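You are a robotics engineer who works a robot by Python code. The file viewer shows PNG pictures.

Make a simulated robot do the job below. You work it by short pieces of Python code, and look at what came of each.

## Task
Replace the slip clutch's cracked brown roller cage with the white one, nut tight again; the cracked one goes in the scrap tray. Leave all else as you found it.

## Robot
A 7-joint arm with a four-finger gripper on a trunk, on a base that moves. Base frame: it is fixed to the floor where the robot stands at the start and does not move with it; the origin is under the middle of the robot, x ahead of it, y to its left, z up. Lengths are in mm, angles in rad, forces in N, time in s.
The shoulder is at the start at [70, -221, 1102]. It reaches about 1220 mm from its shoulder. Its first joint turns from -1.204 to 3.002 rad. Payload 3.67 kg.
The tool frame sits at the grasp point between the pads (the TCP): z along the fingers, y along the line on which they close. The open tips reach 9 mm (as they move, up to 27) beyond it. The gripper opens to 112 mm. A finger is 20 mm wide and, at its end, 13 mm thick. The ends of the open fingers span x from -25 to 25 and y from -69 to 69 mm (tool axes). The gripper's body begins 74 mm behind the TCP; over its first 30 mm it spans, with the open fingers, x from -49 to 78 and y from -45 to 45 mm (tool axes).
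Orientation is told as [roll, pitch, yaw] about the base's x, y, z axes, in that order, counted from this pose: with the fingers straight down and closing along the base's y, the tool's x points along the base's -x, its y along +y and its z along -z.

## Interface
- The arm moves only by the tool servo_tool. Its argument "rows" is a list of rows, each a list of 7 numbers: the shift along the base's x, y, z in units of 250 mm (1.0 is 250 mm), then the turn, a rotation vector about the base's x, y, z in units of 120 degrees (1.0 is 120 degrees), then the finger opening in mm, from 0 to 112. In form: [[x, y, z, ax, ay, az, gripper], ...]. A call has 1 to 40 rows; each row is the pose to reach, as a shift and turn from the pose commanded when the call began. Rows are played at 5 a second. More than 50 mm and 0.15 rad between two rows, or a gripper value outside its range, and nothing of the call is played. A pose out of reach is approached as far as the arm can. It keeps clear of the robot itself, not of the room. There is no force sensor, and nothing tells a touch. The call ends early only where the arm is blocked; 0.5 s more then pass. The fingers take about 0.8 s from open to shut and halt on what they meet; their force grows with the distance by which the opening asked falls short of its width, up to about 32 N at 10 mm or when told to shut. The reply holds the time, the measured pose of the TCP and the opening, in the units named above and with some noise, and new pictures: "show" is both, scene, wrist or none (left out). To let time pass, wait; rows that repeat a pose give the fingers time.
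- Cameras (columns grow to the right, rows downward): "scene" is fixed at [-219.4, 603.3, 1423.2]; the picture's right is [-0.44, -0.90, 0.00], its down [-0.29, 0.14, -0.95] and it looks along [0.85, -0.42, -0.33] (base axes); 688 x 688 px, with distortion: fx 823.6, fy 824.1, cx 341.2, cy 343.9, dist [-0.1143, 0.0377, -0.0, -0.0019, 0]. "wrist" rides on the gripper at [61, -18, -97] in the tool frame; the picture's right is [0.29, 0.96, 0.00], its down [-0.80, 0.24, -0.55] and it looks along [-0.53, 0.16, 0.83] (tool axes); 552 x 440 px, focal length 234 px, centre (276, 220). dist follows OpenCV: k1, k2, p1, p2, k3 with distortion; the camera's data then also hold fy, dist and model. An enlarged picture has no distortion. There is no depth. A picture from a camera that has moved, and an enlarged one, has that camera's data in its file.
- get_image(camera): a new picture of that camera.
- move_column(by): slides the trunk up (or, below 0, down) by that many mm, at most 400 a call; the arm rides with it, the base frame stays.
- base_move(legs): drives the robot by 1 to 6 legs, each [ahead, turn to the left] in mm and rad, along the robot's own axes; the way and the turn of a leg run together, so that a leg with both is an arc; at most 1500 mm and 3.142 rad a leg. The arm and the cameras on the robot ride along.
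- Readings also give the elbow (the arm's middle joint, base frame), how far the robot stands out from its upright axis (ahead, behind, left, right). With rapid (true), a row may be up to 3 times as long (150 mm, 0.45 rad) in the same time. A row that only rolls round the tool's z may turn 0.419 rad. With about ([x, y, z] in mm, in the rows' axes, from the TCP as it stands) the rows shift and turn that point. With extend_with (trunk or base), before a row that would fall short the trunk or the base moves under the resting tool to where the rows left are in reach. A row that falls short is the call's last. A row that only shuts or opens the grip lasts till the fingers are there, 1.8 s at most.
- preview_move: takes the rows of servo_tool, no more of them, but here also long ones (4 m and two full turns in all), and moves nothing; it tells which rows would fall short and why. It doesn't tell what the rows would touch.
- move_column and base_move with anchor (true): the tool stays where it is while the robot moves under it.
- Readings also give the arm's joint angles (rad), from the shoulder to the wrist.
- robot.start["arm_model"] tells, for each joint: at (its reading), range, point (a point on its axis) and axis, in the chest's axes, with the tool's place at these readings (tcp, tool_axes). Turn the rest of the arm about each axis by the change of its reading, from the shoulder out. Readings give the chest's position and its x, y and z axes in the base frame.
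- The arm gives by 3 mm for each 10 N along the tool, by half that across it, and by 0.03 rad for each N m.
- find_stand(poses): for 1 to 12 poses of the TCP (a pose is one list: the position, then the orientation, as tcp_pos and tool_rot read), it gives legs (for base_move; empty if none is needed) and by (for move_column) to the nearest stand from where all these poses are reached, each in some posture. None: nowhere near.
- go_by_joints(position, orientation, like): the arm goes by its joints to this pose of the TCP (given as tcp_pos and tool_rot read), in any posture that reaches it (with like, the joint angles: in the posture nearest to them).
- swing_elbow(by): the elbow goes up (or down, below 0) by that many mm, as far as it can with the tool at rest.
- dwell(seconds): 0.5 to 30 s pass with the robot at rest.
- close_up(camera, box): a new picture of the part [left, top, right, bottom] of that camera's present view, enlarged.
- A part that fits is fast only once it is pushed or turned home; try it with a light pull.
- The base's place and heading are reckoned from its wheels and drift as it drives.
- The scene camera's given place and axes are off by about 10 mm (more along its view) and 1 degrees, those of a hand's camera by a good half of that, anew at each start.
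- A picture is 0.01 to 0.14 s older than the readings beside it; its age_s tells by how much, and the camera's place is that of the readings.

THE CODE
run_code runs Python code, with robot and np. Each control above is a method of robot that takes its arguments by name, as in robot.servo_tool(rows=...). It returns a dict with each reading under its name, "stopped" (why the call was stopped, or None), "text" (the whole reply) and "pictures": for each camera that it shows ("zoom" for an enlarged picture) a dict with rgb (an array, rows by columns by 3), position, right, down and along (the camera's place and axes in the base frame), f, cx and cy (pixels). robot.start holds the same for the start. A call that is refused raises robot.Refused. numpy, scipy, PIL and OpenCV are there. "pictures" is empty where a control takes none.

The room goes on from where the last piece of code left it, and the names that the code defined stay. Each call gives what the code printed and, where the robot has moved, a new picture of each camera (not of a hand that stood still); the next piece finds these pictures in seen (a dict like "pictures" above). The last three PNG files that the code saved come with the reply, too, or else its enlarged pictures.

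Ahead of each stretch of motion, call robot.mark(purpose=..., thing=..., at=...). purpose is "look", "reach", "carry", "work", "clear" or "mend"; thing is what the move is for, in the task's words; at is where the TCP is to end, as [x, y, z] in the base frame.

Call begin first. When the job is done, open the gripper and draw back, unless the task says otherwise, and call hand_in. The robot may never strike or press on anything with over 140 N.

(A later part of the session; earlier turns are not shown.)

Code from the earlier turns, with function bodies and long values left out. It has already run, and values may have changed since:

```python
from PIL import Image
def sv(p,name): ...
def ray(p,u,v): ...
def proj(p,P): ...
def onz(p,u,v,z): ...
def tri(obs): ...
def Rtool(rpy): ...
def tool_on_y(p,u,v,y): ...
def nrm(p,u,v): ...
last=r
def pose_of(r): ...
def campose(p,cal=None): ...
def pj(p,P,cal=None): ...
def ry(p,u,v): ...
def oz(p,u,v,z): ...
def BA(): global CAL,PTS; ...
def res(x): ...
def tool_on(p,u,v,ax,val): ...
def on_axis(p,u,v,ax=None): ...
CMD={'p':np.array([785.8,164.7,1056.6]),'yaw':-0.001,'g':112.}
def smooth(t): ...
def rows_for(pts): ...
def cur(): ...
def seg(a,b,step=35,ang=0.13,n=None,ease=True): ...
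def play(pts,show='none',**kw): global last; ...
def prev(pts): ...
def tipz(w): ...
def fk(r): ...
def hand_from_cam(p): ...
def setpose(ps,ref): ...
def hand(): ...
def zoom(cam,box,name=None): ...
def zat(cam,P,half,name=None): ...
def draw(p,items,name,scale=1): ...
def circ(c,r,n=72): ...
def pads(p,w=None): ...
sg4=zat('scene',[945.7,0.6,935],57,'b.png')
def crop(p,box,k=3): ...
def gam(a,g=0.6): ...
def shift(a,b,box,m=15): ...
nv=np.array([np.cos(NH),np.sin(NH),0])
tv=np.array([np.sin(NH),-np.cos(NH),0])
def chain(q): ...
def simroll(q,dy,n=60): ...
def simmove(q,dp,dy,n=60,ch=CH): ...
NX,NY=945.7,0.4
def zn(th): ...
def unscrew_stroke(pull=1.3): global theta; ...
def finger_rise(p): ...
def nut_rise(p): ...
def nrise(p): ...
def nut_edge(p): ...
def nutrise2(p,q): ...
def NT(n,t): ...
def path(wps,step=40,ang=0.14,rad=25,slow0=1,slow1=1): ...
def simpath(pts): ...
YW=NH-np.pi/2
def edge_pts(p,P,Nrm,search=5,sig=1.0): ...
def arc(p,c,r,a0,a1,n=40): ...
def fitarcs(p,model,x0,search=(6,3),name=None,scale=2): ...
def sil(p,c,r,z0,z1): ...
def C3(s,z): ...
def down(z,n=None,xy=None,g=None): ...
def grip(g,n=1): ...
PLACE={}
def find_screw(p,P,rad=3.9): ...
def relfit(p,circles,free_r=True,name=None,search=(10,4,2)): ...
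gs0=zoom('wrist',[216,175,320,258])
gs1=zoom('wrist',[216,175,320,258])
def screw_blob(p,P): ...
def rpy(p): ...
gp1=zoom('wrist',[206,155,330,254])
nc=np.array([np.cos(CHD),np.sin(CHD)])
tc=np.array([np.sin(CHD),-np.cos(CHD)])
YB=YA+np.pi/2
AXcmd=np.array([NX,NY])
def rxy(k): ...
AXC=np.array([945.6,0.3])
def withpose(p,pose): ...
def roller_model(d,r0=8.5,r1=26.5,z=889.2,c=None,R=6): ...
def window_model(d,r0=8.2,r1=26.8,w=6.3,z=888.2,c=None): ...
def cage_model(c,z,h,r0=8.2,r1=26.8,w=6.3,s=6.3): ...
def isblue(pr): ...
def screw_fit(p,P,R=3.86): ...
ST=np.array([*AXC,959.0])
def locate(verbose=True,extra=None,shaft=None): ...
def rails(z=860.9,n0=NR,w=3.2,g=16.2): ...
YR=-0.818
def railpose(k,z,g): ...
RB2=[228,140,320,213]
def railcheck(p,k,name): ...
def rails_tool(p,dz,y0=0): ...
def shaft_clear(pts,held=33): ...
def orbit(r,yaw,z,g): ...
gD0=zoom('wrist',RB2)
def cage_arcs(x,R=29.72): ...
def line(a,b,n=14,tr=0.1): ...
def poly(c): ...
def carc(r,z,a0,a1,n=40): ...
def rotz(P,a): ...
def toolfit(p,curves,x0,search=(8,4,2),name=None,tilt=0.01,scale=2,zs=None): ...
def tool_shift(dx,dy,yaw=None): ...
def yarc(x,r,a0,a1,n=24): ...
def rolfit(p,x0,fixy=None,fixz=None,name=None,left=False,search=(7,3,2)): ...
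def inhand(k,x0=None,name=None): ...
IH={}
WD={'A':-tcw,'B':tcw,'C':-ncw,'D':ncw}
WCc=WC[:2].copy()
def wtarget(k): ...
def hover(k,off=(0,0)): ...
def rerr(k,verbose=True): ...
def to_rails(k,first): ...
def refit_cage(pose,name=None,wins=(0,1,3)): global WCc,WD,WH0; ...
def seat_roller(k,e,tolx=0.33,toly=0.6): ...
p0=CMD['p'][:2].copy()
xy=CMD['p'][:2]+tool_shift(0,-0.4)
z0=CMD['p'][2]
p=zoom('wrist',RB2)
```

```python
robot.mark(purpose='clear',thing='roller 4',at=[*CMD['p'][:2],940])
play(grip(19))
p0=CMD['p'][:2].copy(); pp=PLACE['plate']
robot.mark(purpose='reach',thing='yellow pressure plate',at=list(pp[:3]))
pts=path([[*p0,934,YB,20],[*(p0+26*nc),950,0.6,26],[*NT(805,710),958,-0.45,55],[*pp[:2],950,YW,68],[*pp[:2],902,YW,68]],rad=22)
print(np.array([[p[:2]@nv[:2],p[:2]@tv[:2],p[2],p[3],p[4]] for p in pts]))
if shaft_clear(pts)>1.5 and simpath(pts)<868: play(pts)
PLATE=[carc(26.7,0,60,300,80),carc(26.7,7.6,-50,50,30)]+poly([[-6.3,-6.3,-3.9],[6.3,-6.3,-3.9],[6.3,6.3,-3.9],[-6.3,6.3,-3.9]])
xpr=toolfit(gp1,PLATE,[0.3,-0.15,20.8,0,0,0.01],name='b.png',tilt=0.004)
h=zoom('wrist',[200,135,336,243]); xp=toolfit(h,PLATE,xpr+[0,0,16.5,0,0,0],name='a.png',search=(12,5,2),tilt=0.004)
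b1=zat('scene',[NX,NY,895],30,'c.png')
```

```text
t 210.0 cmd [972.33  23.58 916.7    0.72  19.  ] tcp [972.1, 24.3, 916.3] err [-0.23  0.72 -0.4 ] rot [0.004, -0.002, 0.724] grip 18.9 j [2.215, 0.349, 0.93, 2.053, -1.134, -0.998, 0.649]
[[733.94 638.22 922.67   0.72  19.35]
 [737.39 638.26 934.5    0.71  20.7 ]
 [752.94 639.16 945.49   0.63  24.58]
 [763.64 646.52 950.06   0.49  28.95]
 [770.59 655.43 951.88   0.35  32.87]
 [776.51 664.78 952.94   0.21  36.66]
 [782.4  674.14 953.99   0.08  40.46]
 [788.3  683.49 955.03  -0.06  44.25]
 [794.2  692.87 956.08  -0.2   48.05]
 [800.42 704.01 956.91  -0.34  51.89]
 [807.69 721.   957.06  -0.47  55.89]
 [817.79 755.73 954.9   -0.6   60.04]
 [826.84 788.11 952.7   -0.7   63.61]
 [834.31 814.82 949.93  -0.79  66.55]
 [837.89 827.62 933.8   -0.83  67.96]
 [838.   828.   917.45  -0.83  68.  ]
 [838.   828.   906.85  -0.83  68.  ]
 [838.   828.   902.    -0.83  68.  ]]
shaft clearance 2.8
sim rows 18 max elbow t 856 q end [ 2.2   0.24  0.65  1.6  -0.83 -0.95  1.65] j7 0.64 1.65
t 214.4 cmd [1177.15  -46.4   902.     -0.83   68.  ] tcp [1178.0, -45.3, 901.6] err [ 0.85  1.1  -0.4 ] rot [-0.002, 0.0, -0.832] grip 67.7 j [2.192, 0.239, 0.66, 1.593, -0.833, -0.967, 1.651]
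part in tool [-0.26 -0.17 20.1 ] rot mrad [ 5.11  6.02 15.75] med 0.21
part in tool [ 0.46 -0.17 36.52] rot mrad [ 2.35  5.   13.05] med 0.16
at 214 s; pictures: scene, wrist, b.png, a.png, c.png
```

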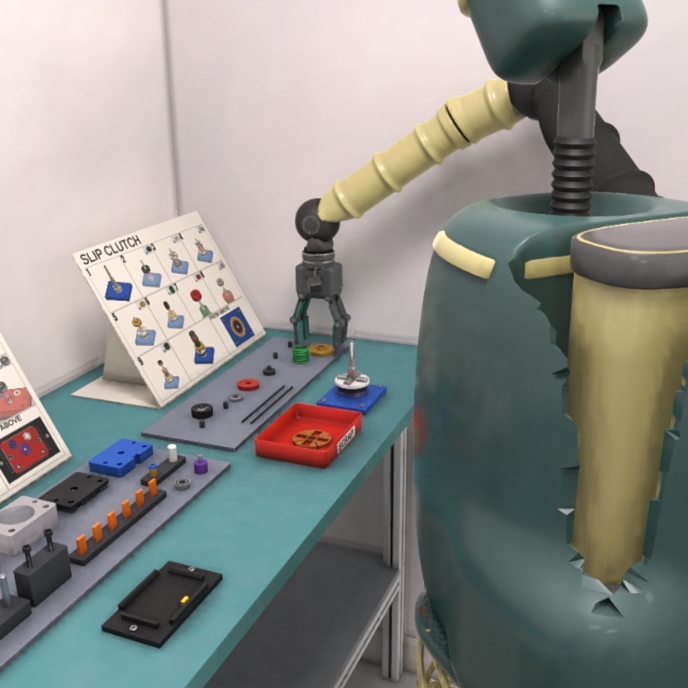

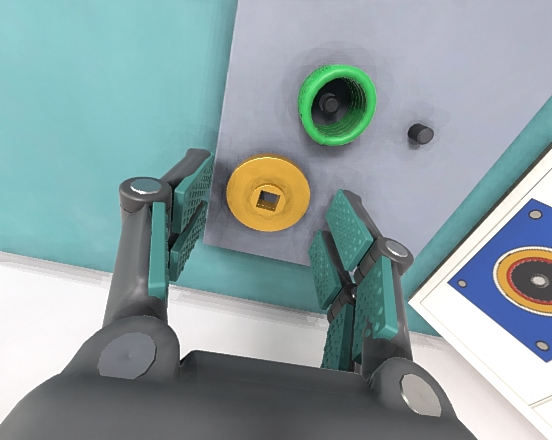

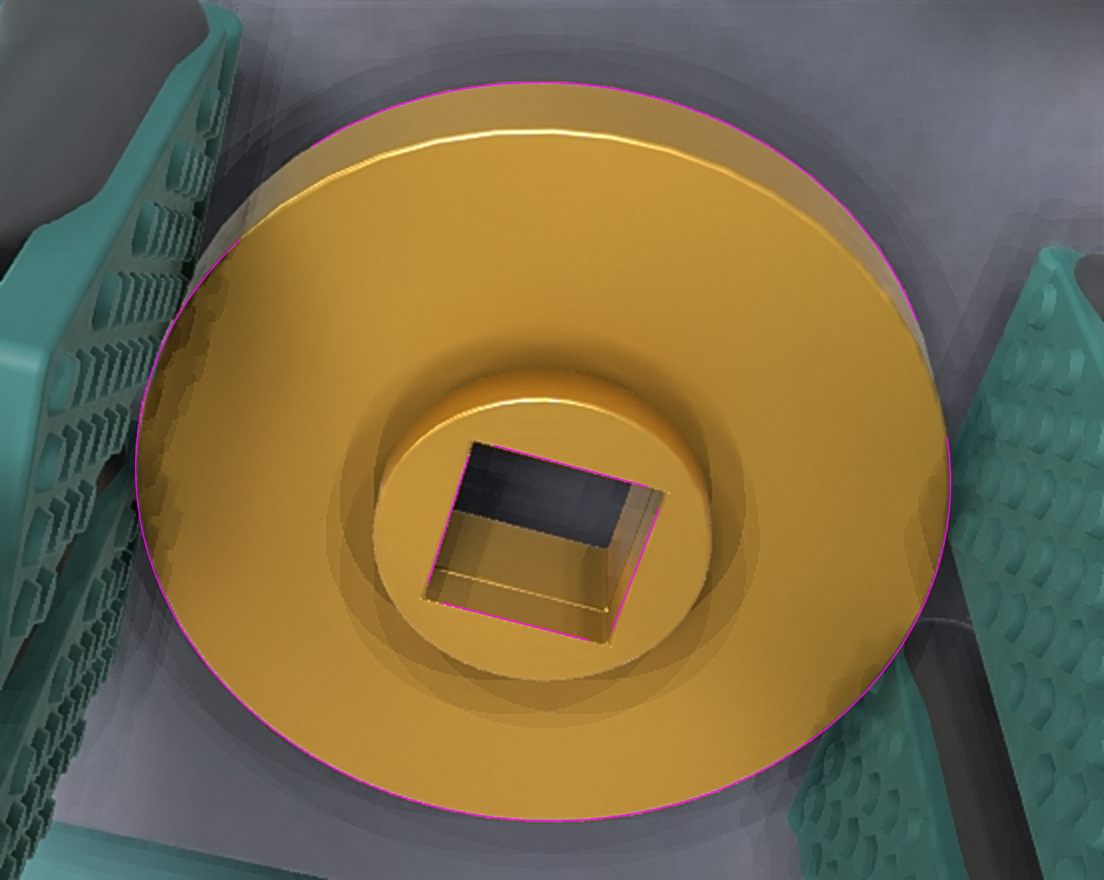

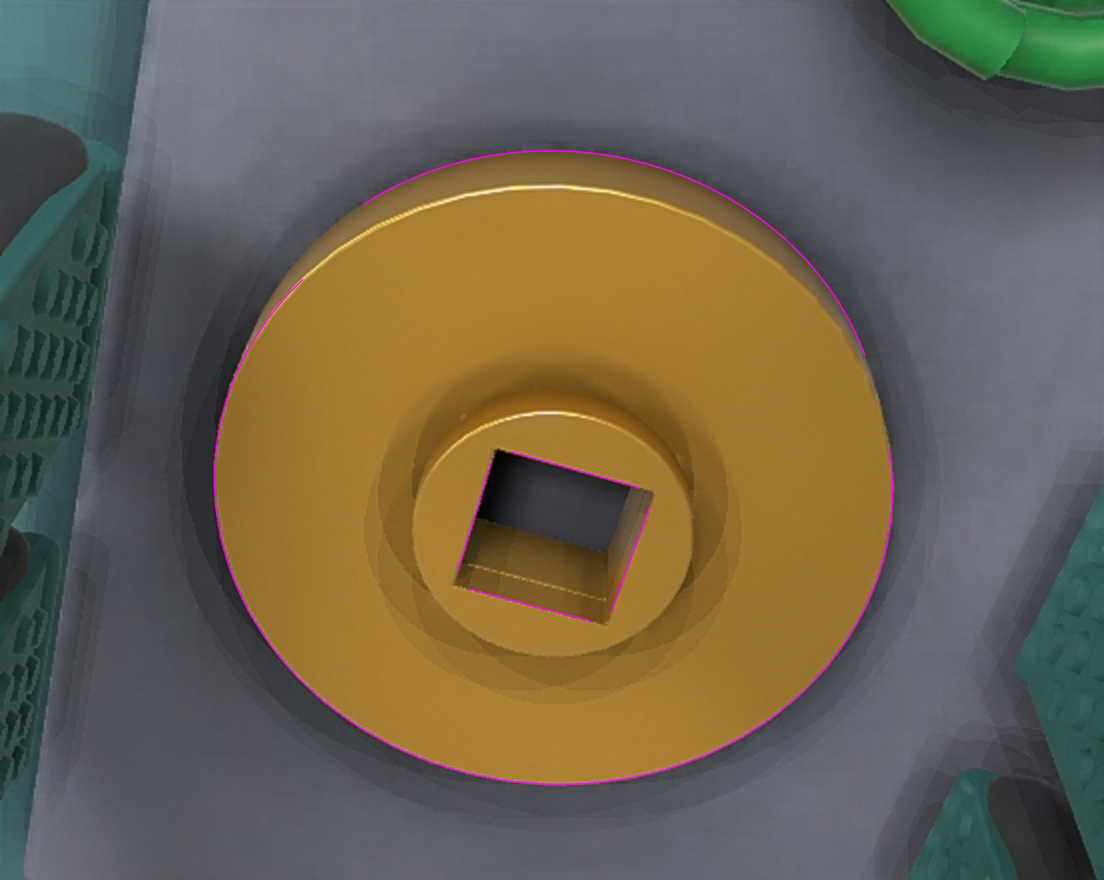

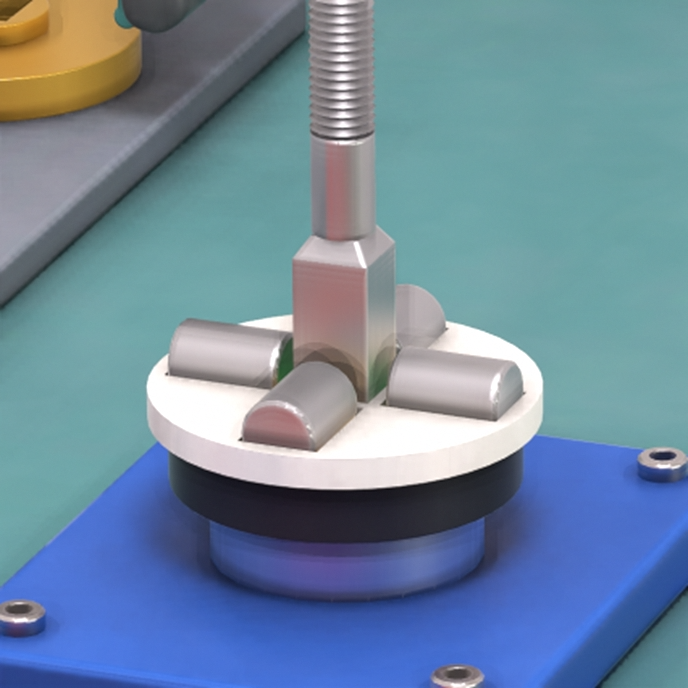

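```python
xy=CMD['p'][:2]+tool_shift(0.3,0)
play(down(885.7,xy=xy,g=61)+[[*xy,885.7,YW,44]])
PB=[206,155,330,254]
xp0=toolfit(zoom('wrist',PB),PLATE,[0.1,-0.17,20.2,0.003,0.005,0.013],tilt=0.004)
def over_shaft(xy,g,yaw,zh,z1=935,off=(0.3,0)):
    c=AXcmd+off; d=(xy-c)/np.linalg.norm(xy-c)
    pts=path([[*xy,z1,CMD['yaw'],g],[*(c+50*d),zh+22,yaw,g],[*c,zh+20,yaw,g],[*c,zh,yaw,g]],rad=22,slow0=1.3,slow1=1.2)
    simpath(pts); return play(pts)
if 50<last['grip_width']<54:
    robot.mark(purpose='carry',thing='yellow pressure plate',at=[NX,NY,924])
    over_shaft(xy,44,-0.841+xp0[5]+0.001,991.5,z1=945)
    xp1=toolfit(zoom('wrist',PB),PLATE,xp0,name='a.png',tilt=0.004); pose=locate()
    print('shaft top in tool',pose[1].T@(ST-pose[0]))
b1=zat('scene',[NX,NY,945],45,'b.png')
```

```text
t 215.7 cmd [1176.94  -46.18  885.7    -0.83   44.  ] tcp [1178.4, -46.6, 885.9] err [ 1.46 -0.42  0.2 ] rot [-0.004, 0.0, -0.832] grip 52.1 j [2.178, 0.232, 0.648, 1.593, -0.836, -0.944, 1.655]
part in tool [ 0.26 -0.16 20.76] rot mrad [ 1.96  2.57 13.1 ] med 0.21
sim rows 15 max elbow t 833 q end [ 2.54  0.25  0.73  2.11 -0.78 -0.86  1.95] j7 1.64 1.95
t 219.0 cmd [946.     0.4  991.5   -0.83  44.  ] tcp [946.8, 0.2, 990.9] err [ 0.8 -0.2 -0.6] rot [-0.004, 0.0, -0.824] grip 52.1 j [2.539, 0.255, 0.731, 2.108, -0.777, -0.864, 1.944]
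part in tool [ 0.33 -0.13 20.72] rot mrad [-0.16  5.66  8.5 ] med 0.19
   screwL [-6.02 -2.  ] 72 0.01
   screwF [-5.7   1.01] 72 0.04
located [946.58   0.27 991.33] minus cmd [ 0.58 -0.13 -0.17] rpy [  -3.      2.13 -824.99] n 2 res 0.8
shaft top in tool [ 0.62 -0.6  32.33]
at 219 s; pictures: scene, wrist, a.png, b.png
```

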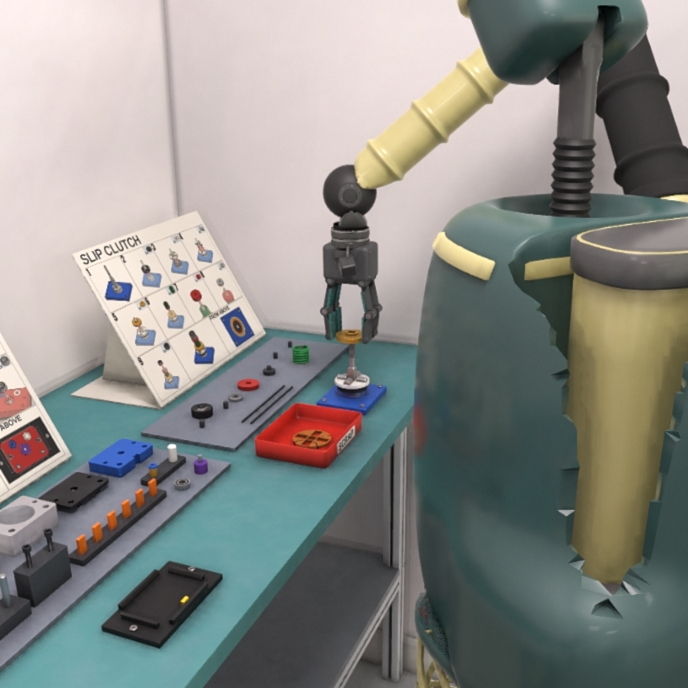

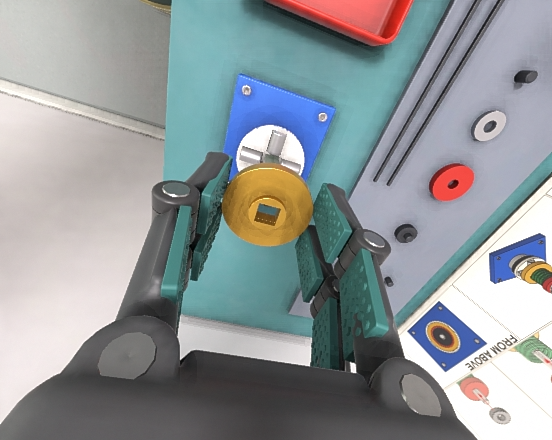

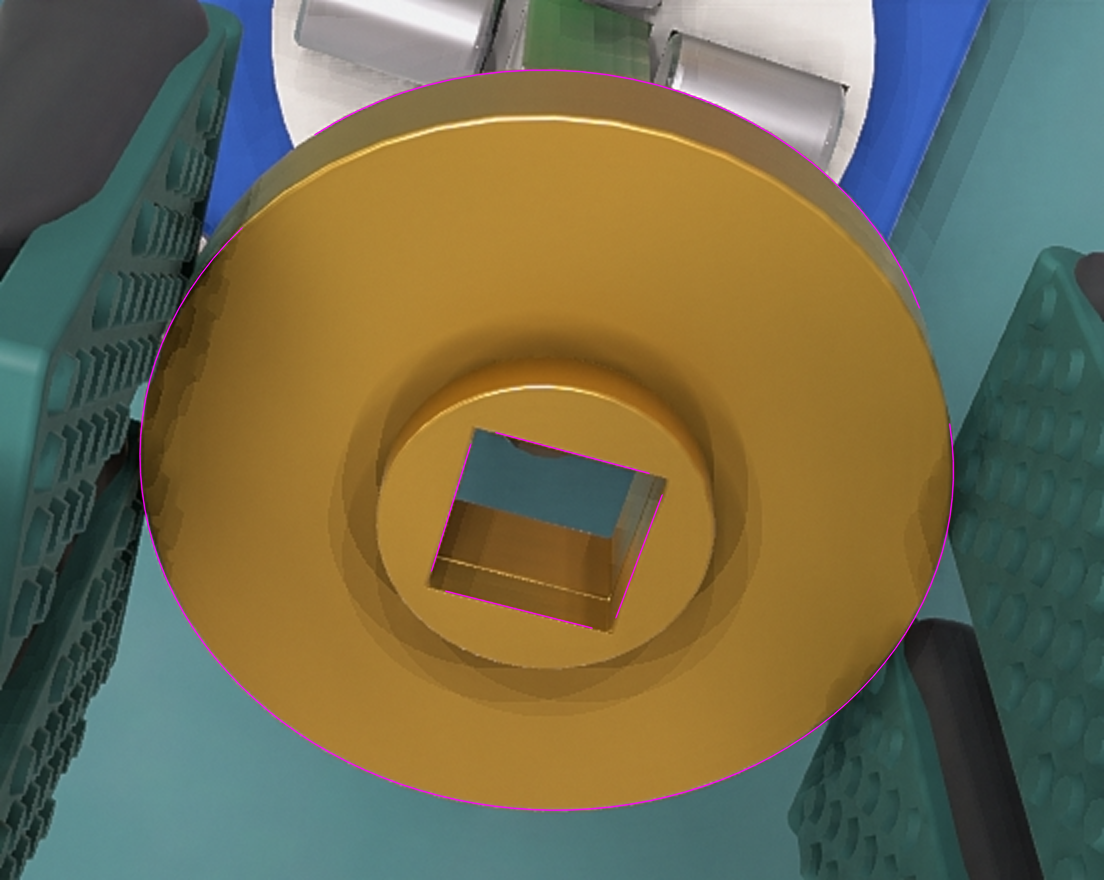

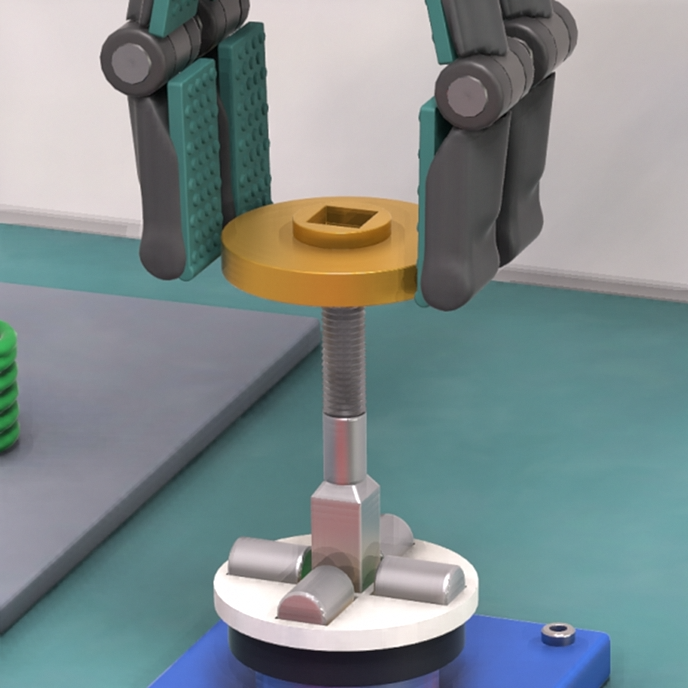

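```python
xy=CMD['p'][:2]+tool_shift(0.25,-0.4); yw=CMD['yaw']-0.004
play(path([[*xy,987,yw,44],[*xy,942.5,yw,44]],rad=2,slow0=2,slow1=1.5))
pose=locate(); at=pose[1].T@(np.array([*AXC,912])-pose[0]); er=at[:2]-xp1[:2]; print('axis minus bore',er)
if np.abs(er).max()<1.5:
    xy=xy+tool_shift(*(0.8*er))
    play([[*xy,z,yw,44] for z in (941,938.5,936,933.5,930.5,927.5,925,923.4,922.8)])
    pose=locate(); xp2=toolfit(zoom('wrist',PB),PLATE[:2],xp1,name='a.png',tilt=0.004); print('plate top',pose[0]+pose[1]@xp2[:3])
b1=zat('scene',[NX,NY,905],35,'b.png')
print(fitarcs(b1,lambda x:[(C3(x[0],x[1]),26.7,-50,50)],[0.7,895.1],search=(4,2)))
```

```text
t 220.8 cmd [945.54   0.31 942.5   -0.83  44.  ] tcp [945.8, 0.5, 939.1] err [ 0.26  0.19 -3.4 ] rot [-0.005, 0.0, -0.833] grip 52.1 j [2.492, 0.206, 0.681, 2.129, -0.826, -0.761, 1.988]
   screwL [-5.93 -0.14] 72 0.0
   screwF [-3.03  1.33] 72 0.04
located [945.44  -0.43 940.97] minus cmd [-0.1  -0.74 -1.53] rpy [  -3.47    1.76 -832.99] n 2 res 0.09
axis minus bore [0.06 0.84]
t 222.8 cmd [946.     0.8  922.8   -0.83  44.  ] tcp [946.8, 1.7, 923.5] err [0.8 0.9 0.7] rot [-0.005, 0.0, -0.833] grip 52.1 j [2.468, 0.188, 0.667, 2.129, -0.846, -0.731, 2.004]
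   screwL [ 4.62 -4.85] 69 -0.0
   screwF [ 5.15 -4.38] 68 0.05
   screw4 [ 4.4  -3.06] 21 0.02
located [946.36   0.36 923.43] minus cmd [ 0.36 -0.44  0.63] rpy [  -3.47    1.01 -833.78] n 2 res 0.16
part in tool [ 0.4  -0.17 20.67] rot mrad [   0.69   -1.6  -101.96] med 0.2
plate top [945.9    0.51 902.76]
(array([  0.17, 895.27]), 0.15044788460475955)
at 223 s; pictures: scene, wrist, a.png, b.png
```

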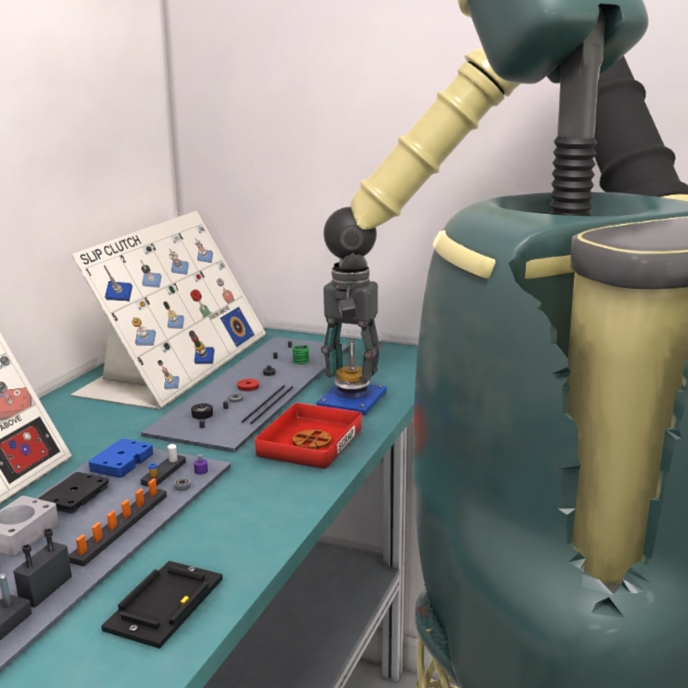

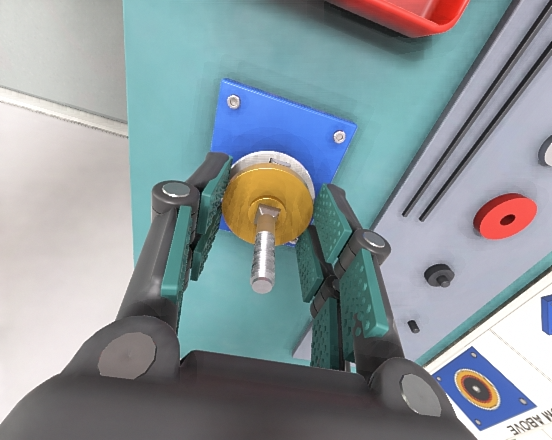

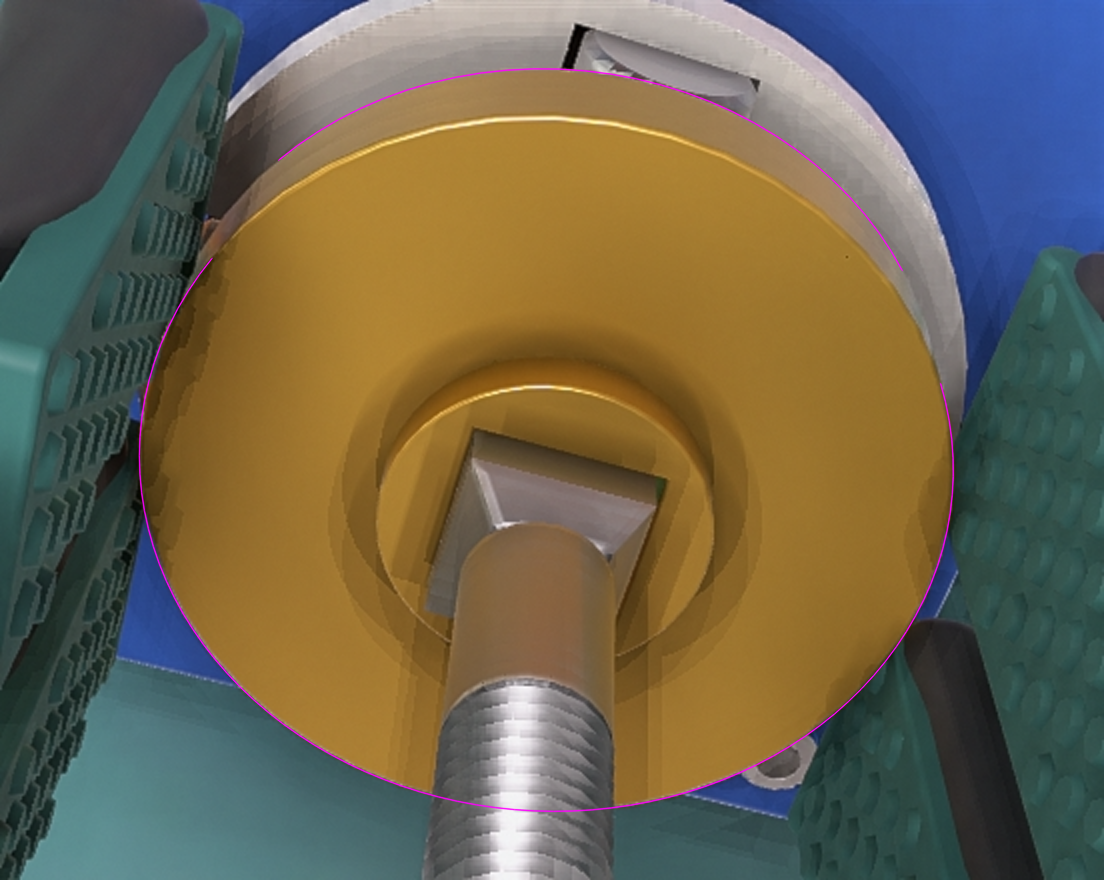

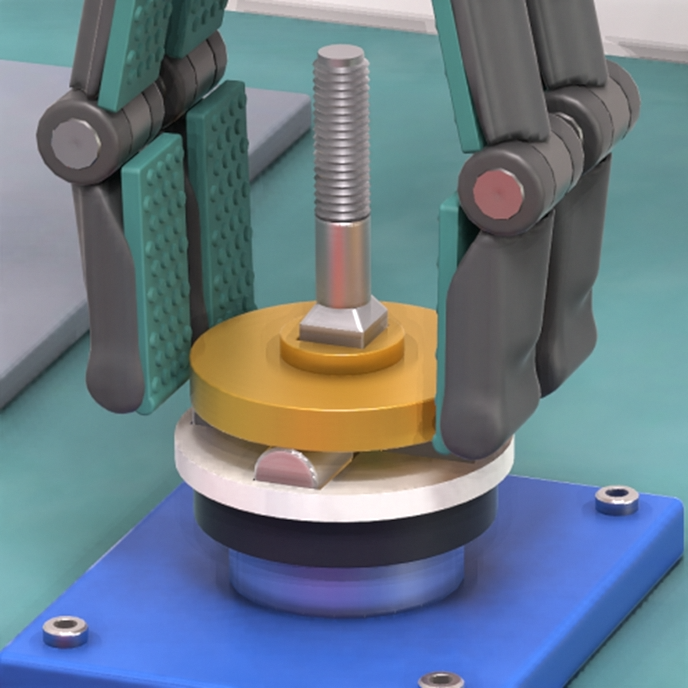

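```python
robot.mark(purpose='clear',thing='yellow pressure plate',at=[*CMD['p'][:2],950])
play(grip(64))
p0=CMD['p'][:2].copy(); pp=PLACE['spring']
robot.mark(purpose='reach',thing='spring',at=list(pp[:3]))
pts=path([[*p0,948,YW,64],[*(p0+62*tc),954,YW,60],[*pp[:2],950,YW,48],[*pp[:2],918,YW,48]],rad=22)
print(np.array([[p[:2]@nv[:2],p[:2]@tv[:2],p[2],p[4]] for p in pts]))
if simpath(pts)<868: play(pts)
h=zoom('wrist',[216,165,320,248]); 
SPR=[carc(15.8,0,100,260,50),carc(15.8,26.2,-50,50,30)]
xs_ref=toolfit(gs1,SPR,[0.2,-0.15,9,0,0,0],name='b.png',tilt=0.002,search=(12,5,2))
xs=toolfit(h,SPR,xs_ref+[0,0,23.5,0,0,0],name='a.png',tilt=0.002,search=(14,6,2))
b1=zat('scene',[*NT(790,700),900],57,'c.png')
```

```text
t 223.5 cmd [946.     0.8  922.8   -0.83  64.  ] tcp [948.2, 2.2, 922.1] err [ 2.2  1.4 -0.7] rot [-0.005, 0.001, -0.831] grip 63.7 j [2.464, 0.185, 0.665, 2.128, -0.848, -0.728, 2.004]
[[699.13 637.29 928.46  64.  ]
 [699.13 637.94 940.31  63.96]
 [698.98 652.95 949.24  62.99]
 [698.73 677.27 951.87  61.42]
 [711.3  703.84 953.58  59.07]
 [744.55 719.03 952.81  56.44]
 [778.12 733.42 951.95  53.84]
 [806.98 745.8  951.2   51.61]
 [830.89 756.05 950.59  49.76]
 [849.11 763.87 946.13  48.35]
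 [853.66 765.82 932.43  48.  ]
 [853.66 765.82 922.53  48.  ]
 [853.66 765.82 918.    48.  ]]
sim rows 13 max elbow t 803 q end [ 2.23  0.17  0.69  1.63 -0.79 -0.95  1.72] j7 1.72 2.0
t 226.4 cmd [1146.79   10.08  918.     -0.83   48.  ] tcp [1148.4, 10.7, 916.7] err [ 1.61  0.62 -1.3 ] rot [-0.005, -0.002, -0.831] grip 48.5 j [2.232, 0.168, 0.684, 1.63, -0.792, -0.953, 1.724]
part in tool [ 1.88 -1.17  6.35] rot mrad [-15.59  -0.14 267.32] med 0.51
part in tool [ 0.72 -0.74 33.9 ] rot mrad [-22.7   -0.2  518.75] med 0.53
at 226 s; pictures: scene, wrist, b.png, a.png, c.png
```

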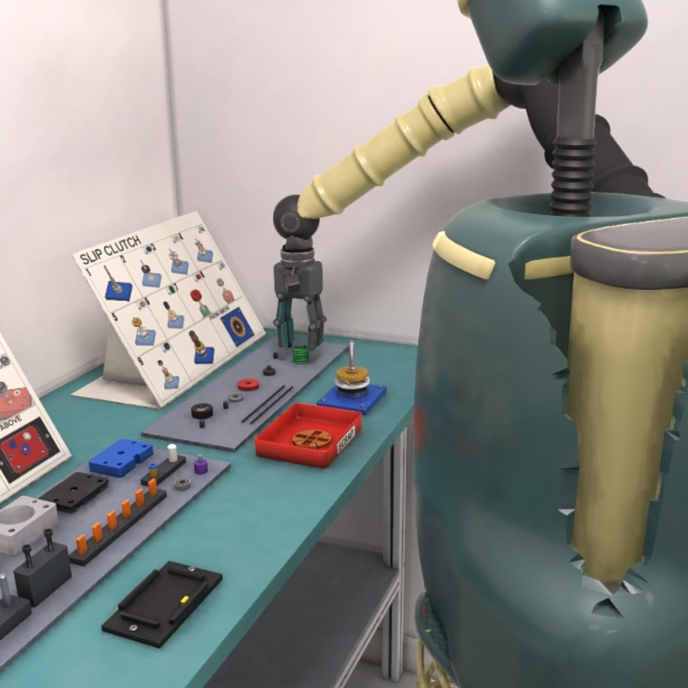

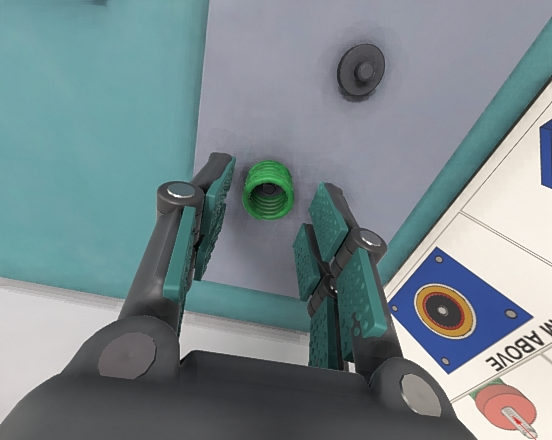

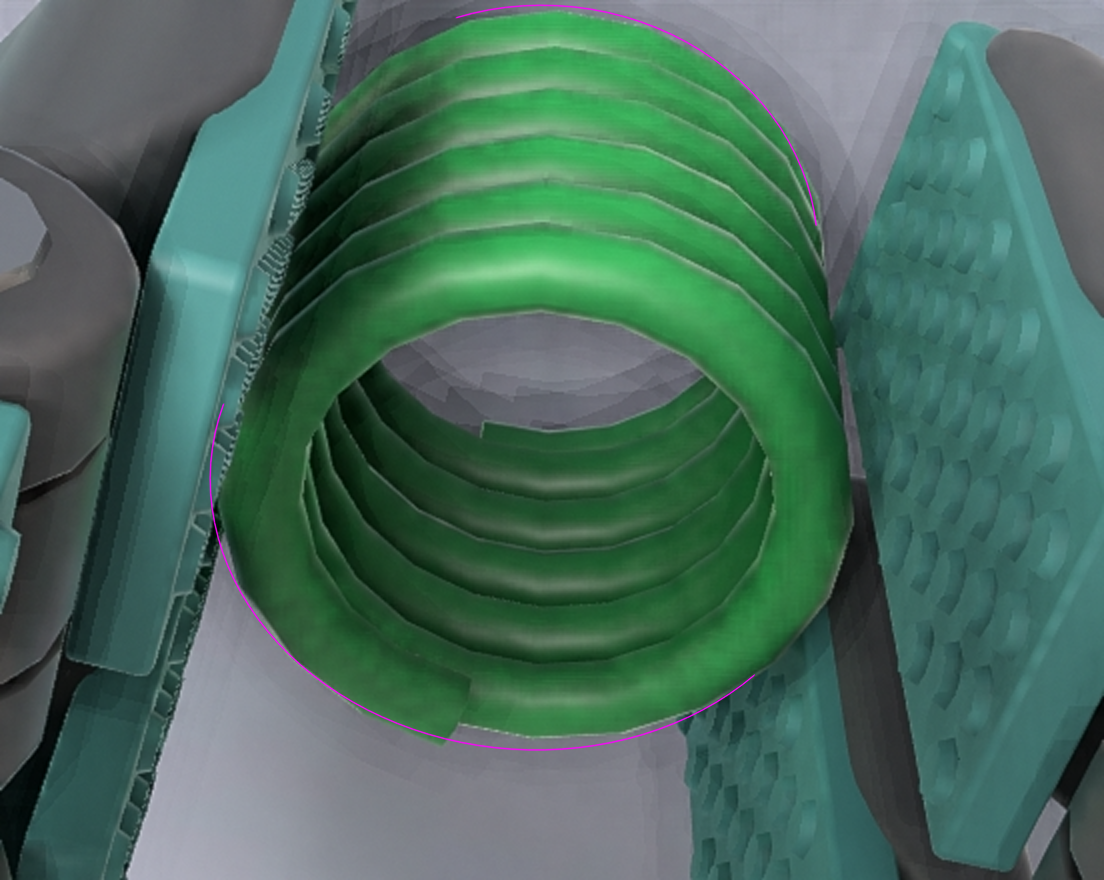

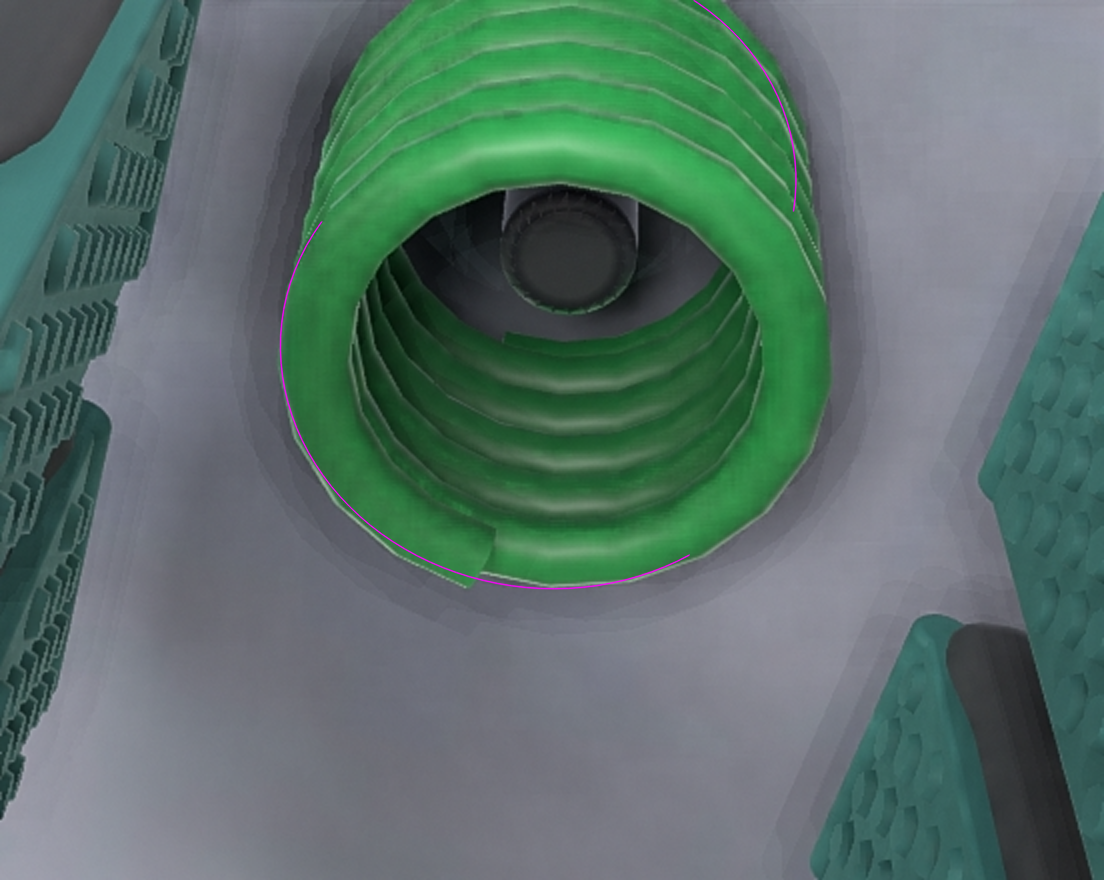

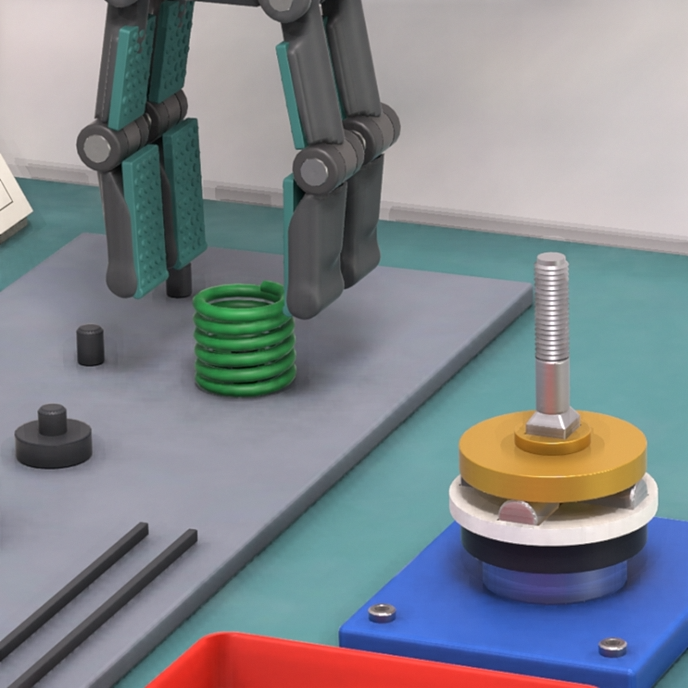

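```python
xy=CMD['p'][:2]+tool_shift(0,-0.3)
play(down(894.8,xy=xy,g=41)+[[*xy,894.8,YW,24]])
gs2=zoom('wrist',[216,175,320,258])
print('vs first grip: top',shift(gs1,gs2,(200,290,340,380),m=25),'bottom',shift(gs1,gs2,(200,26,340,100),m=25))
if 29<last['grip_width']<33:
    robot.mark(purpose='carry',thing='spring',at=[NX,NY,940])
    c=AXcmd+[0.2,0.2]; d=(xy-c)/np.linalg.norm(xy-c)
    pts=path([[*xy,945,YW,24],[*(c+50*d),1024,YW,24],[*c,1022,YW,24],[*c,947,YW,24]],rad=20,slow0=1.3,slow1=1.2)
    simpath(pts); play(pts)
    gs3=zoom('wrist',[216,175,320,258]); pose=locate(); print('axis in tool',pose[1].T@(np.array([*AXC,906])-pose[0]))
    Image.fromarray(np.hstack([gs0['rgb'],gs3['rgb']])).save('a.png')
b1=zat('scene',[NX,NY,915],35,'b.png')
```

```text
t 228.0 cmd [1146.57    9.88  894.8    -0.83   24.  ] tcp [1146.2, 8.7, 892.7] err [-0.37 -1.18 -2.1 ] rot [-0.005, -0.002, -0.833] grip 31.7 j [2.204, 0.162, 0.675, 1.635, -0.817, -0.925, 1.74]
vs first grip: top (array([ 0.56, -3.22]), np.float32(0.9384062)) bottom (array([-0.3 , -7.02]), np.float32(0.9340461))
sim rows 16 max elbow t 804 q end [ 2.49  0.21  0.68  2.13 -0.83 -0.77  1.99] j7 1.73 1.99
t 231.6 cmd [945.9    0.6  947.    -0.83  24.  ] tcp [947.4, 1.6, 946.6] err [ 1.5  1.  -0.4] rot [-0.005, -0.002, -0.833] grip 31.7 j [2.492, 0.211, 0.691, 2.124, -0.826, -0.778, 1.99]
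   screwL [4.75 2.53] 72 0.04
   screwF [4.39 3.29] 72 0.06
located [946.6    1.07 946.04] minus cmd [ 0.7   0.47 -0.96] rpy [  -2.56   -1.93 -832.88] n 2 res 0.17
axis in tool [ 0.18 -1.15 40.05]
at 232 s; pictures: scene, wrist, a.png, b.png
```

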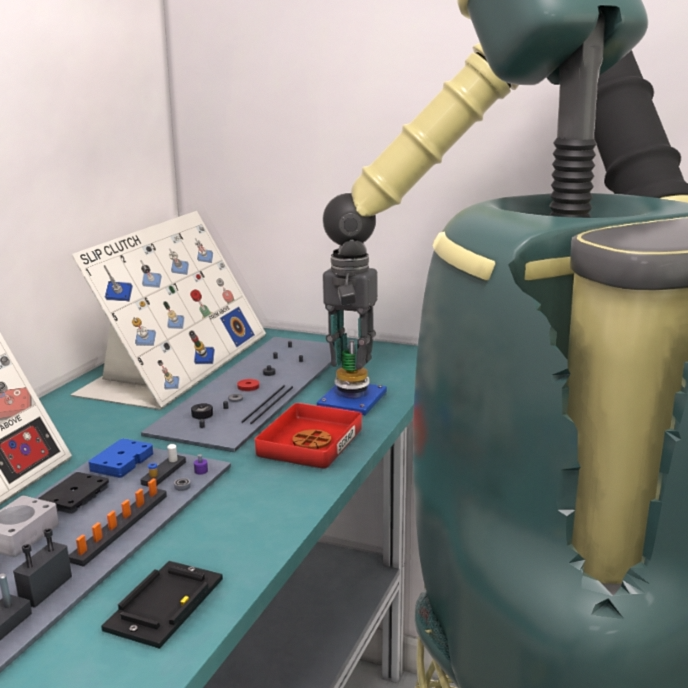

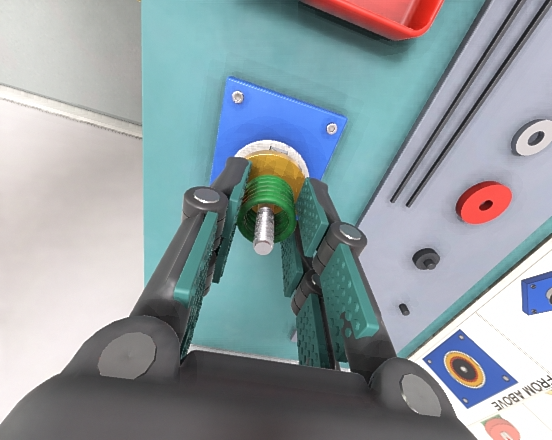

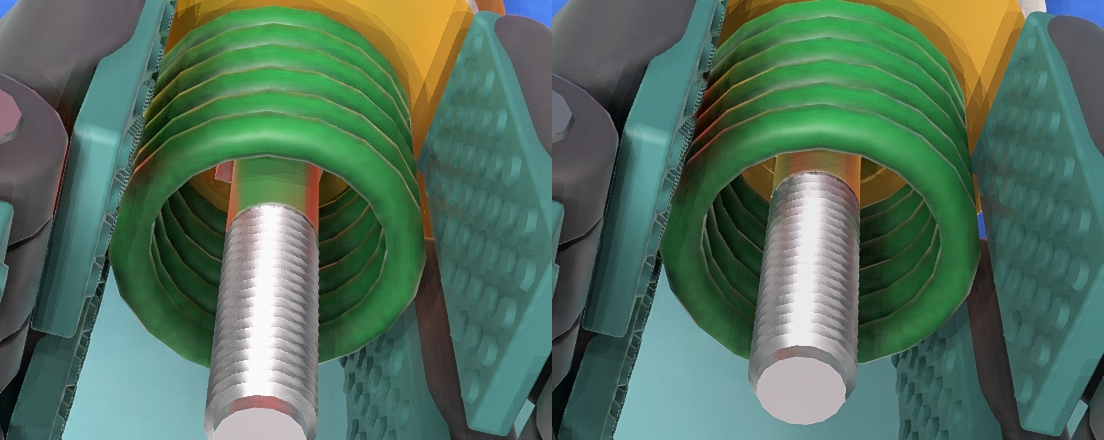

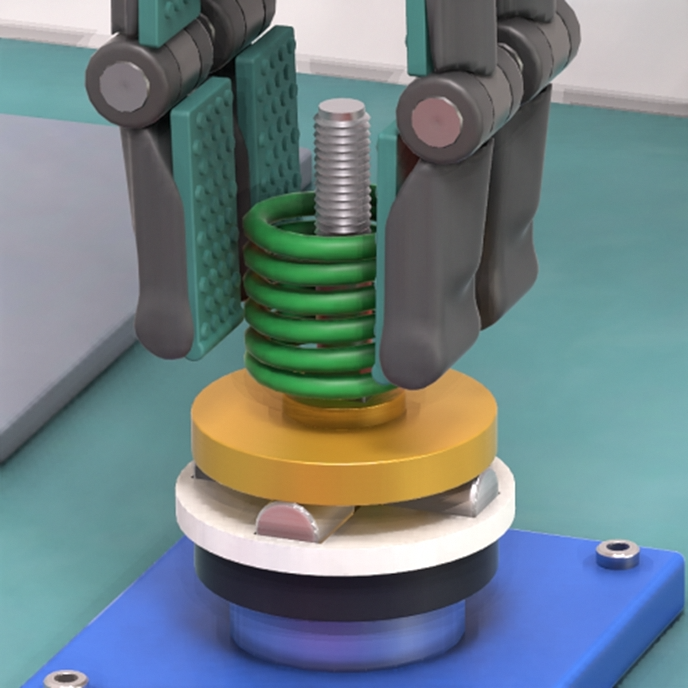

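```python
xy=CMD['p'][:2]+tool_shift(-0.4,-0.85)
play([[*xy,z,YW,24] for z in (946,944,941.5,939.8,939.0)])
pose=locate(); gs4=zoom('wrist',[216,175,320,258]); print(shift(gs3,gs4,(200,26,340,100),m=25))
Image.fromarray(np.hstack([gs0['rgb'],gs4['rgb']])).save('a.png')
b1=zat('scene',[NX,NY,925],57); Image.fromarray(np.hstack([crop(b1,(220,200,480,600),1.7),crop(sg4,(220,233,480,633),1.7)])).save('b.png')
```

```text
t 233.0 cmd [945.54  -0.27 939.    -0.83  24.  ] tcp [945.6, 0.6, 940.1] err [0.06 0.87 1.1 ] rot [0.004, -0.001, -0.832] grip 31.7 j [2.491, 0.204, 0.682, 2.131, -0.833, -0.757, 1.993]
   screwL [-1.79  9.66] 71 0.04
   screwF [ 0.15 12.74] 72 0.06
located [945.04   0.37 940.36] minus cmd [-0.5   0.64  1.36] rpy [   1.65   -1.8  -831.86] n 2 res 0.33
(array([-17.2, -17. ]), np.float32(0.62352234))
at 233 s; pictures: scene, wrist, a.png, b.png
```

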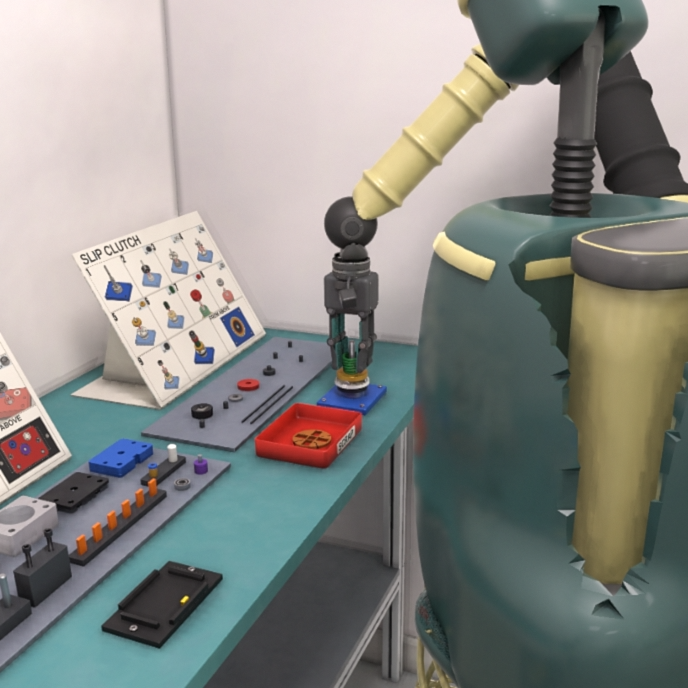

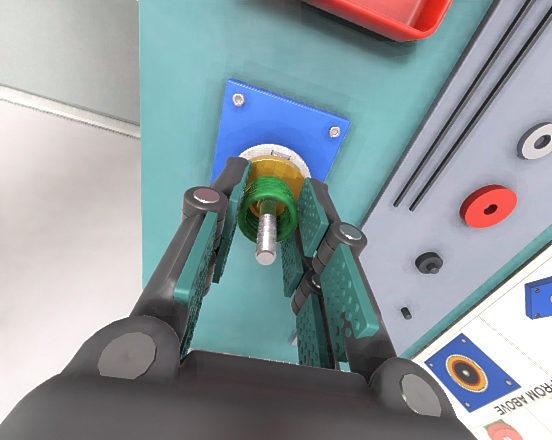

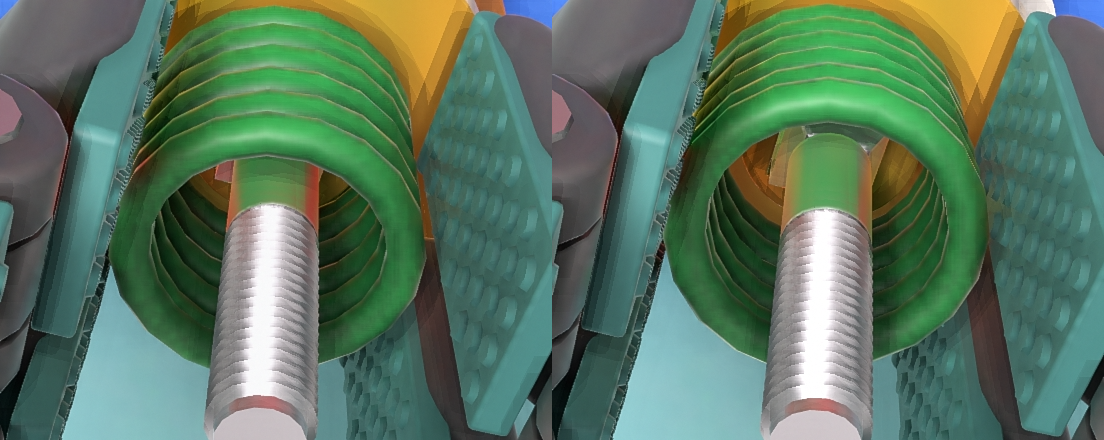

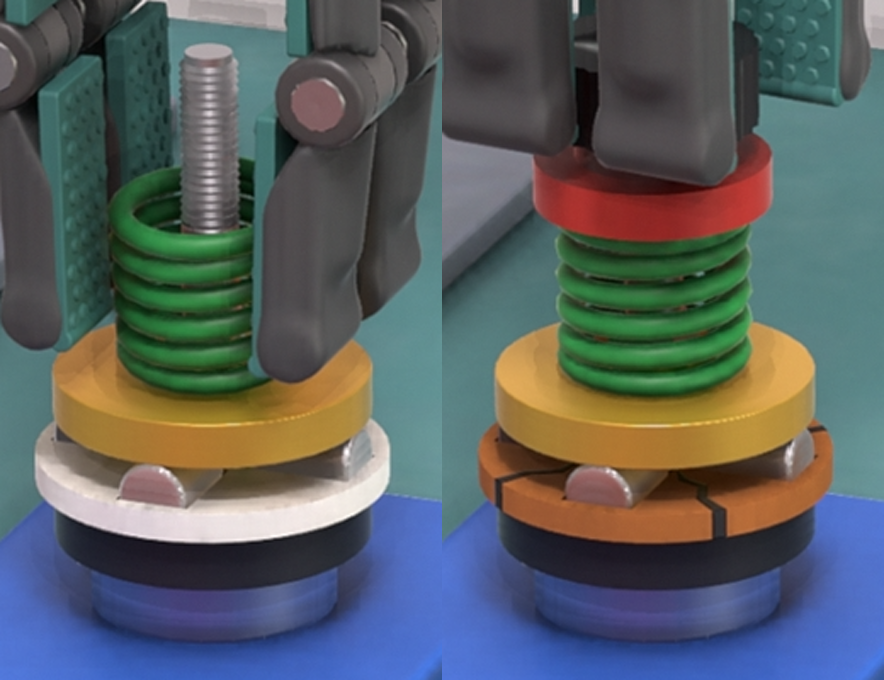

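```python
robot.mark(purpose='mend',thing='spring',at=[*CMD['p'][:2],938])
xy0=CMD['p'][:2].copy(); xy=xy0+tool_shift(-1.7,0.3)
play([[*(xy0+(xy-xy0)*0.5),940.3,YW,24],[*xy,940.3,YW,24],[*xy,939,YW,24],[*xy,937.8,YW,24]])
pose=locate(); print('axis in tool',pose[1].T@(np.array([*AXC,906])-pose[0])); gs5=zoom('wrist',[216,175,320,258])
Image.fromarray(np.hstack([gs4['rgb'],gs5['rgb']])).save('a.png')
b1=zat('scene',[NX,NY,915],35,'b.png')
```

```text
t 234.1 cmd [946.91  -1.32 937.8   -0.83  24.  ] tcp [947.7, -0.9, 938.1] err [0.79 0.42 0.3 ] rot [0.002, 0.0, -0.834] grip 31.7 j [2.487, 0.206, 0.677, 2.128, -0.831, -0.757, 1.988]
   screwL [-4.2  -6.04] 72 -0.02
   screwF [-1.9  -4.68] 72 0.04
located [947.3   -1.16 938.68] minus cmd [0.39 0.16 0.88] rpy [   0.79    0.85 -833.2 ] n 2 res 0.2
axis in tool [ 2.2  -0.3  32.68]
at 234 s; pictures: scene, wrist, a.png, b.png
```

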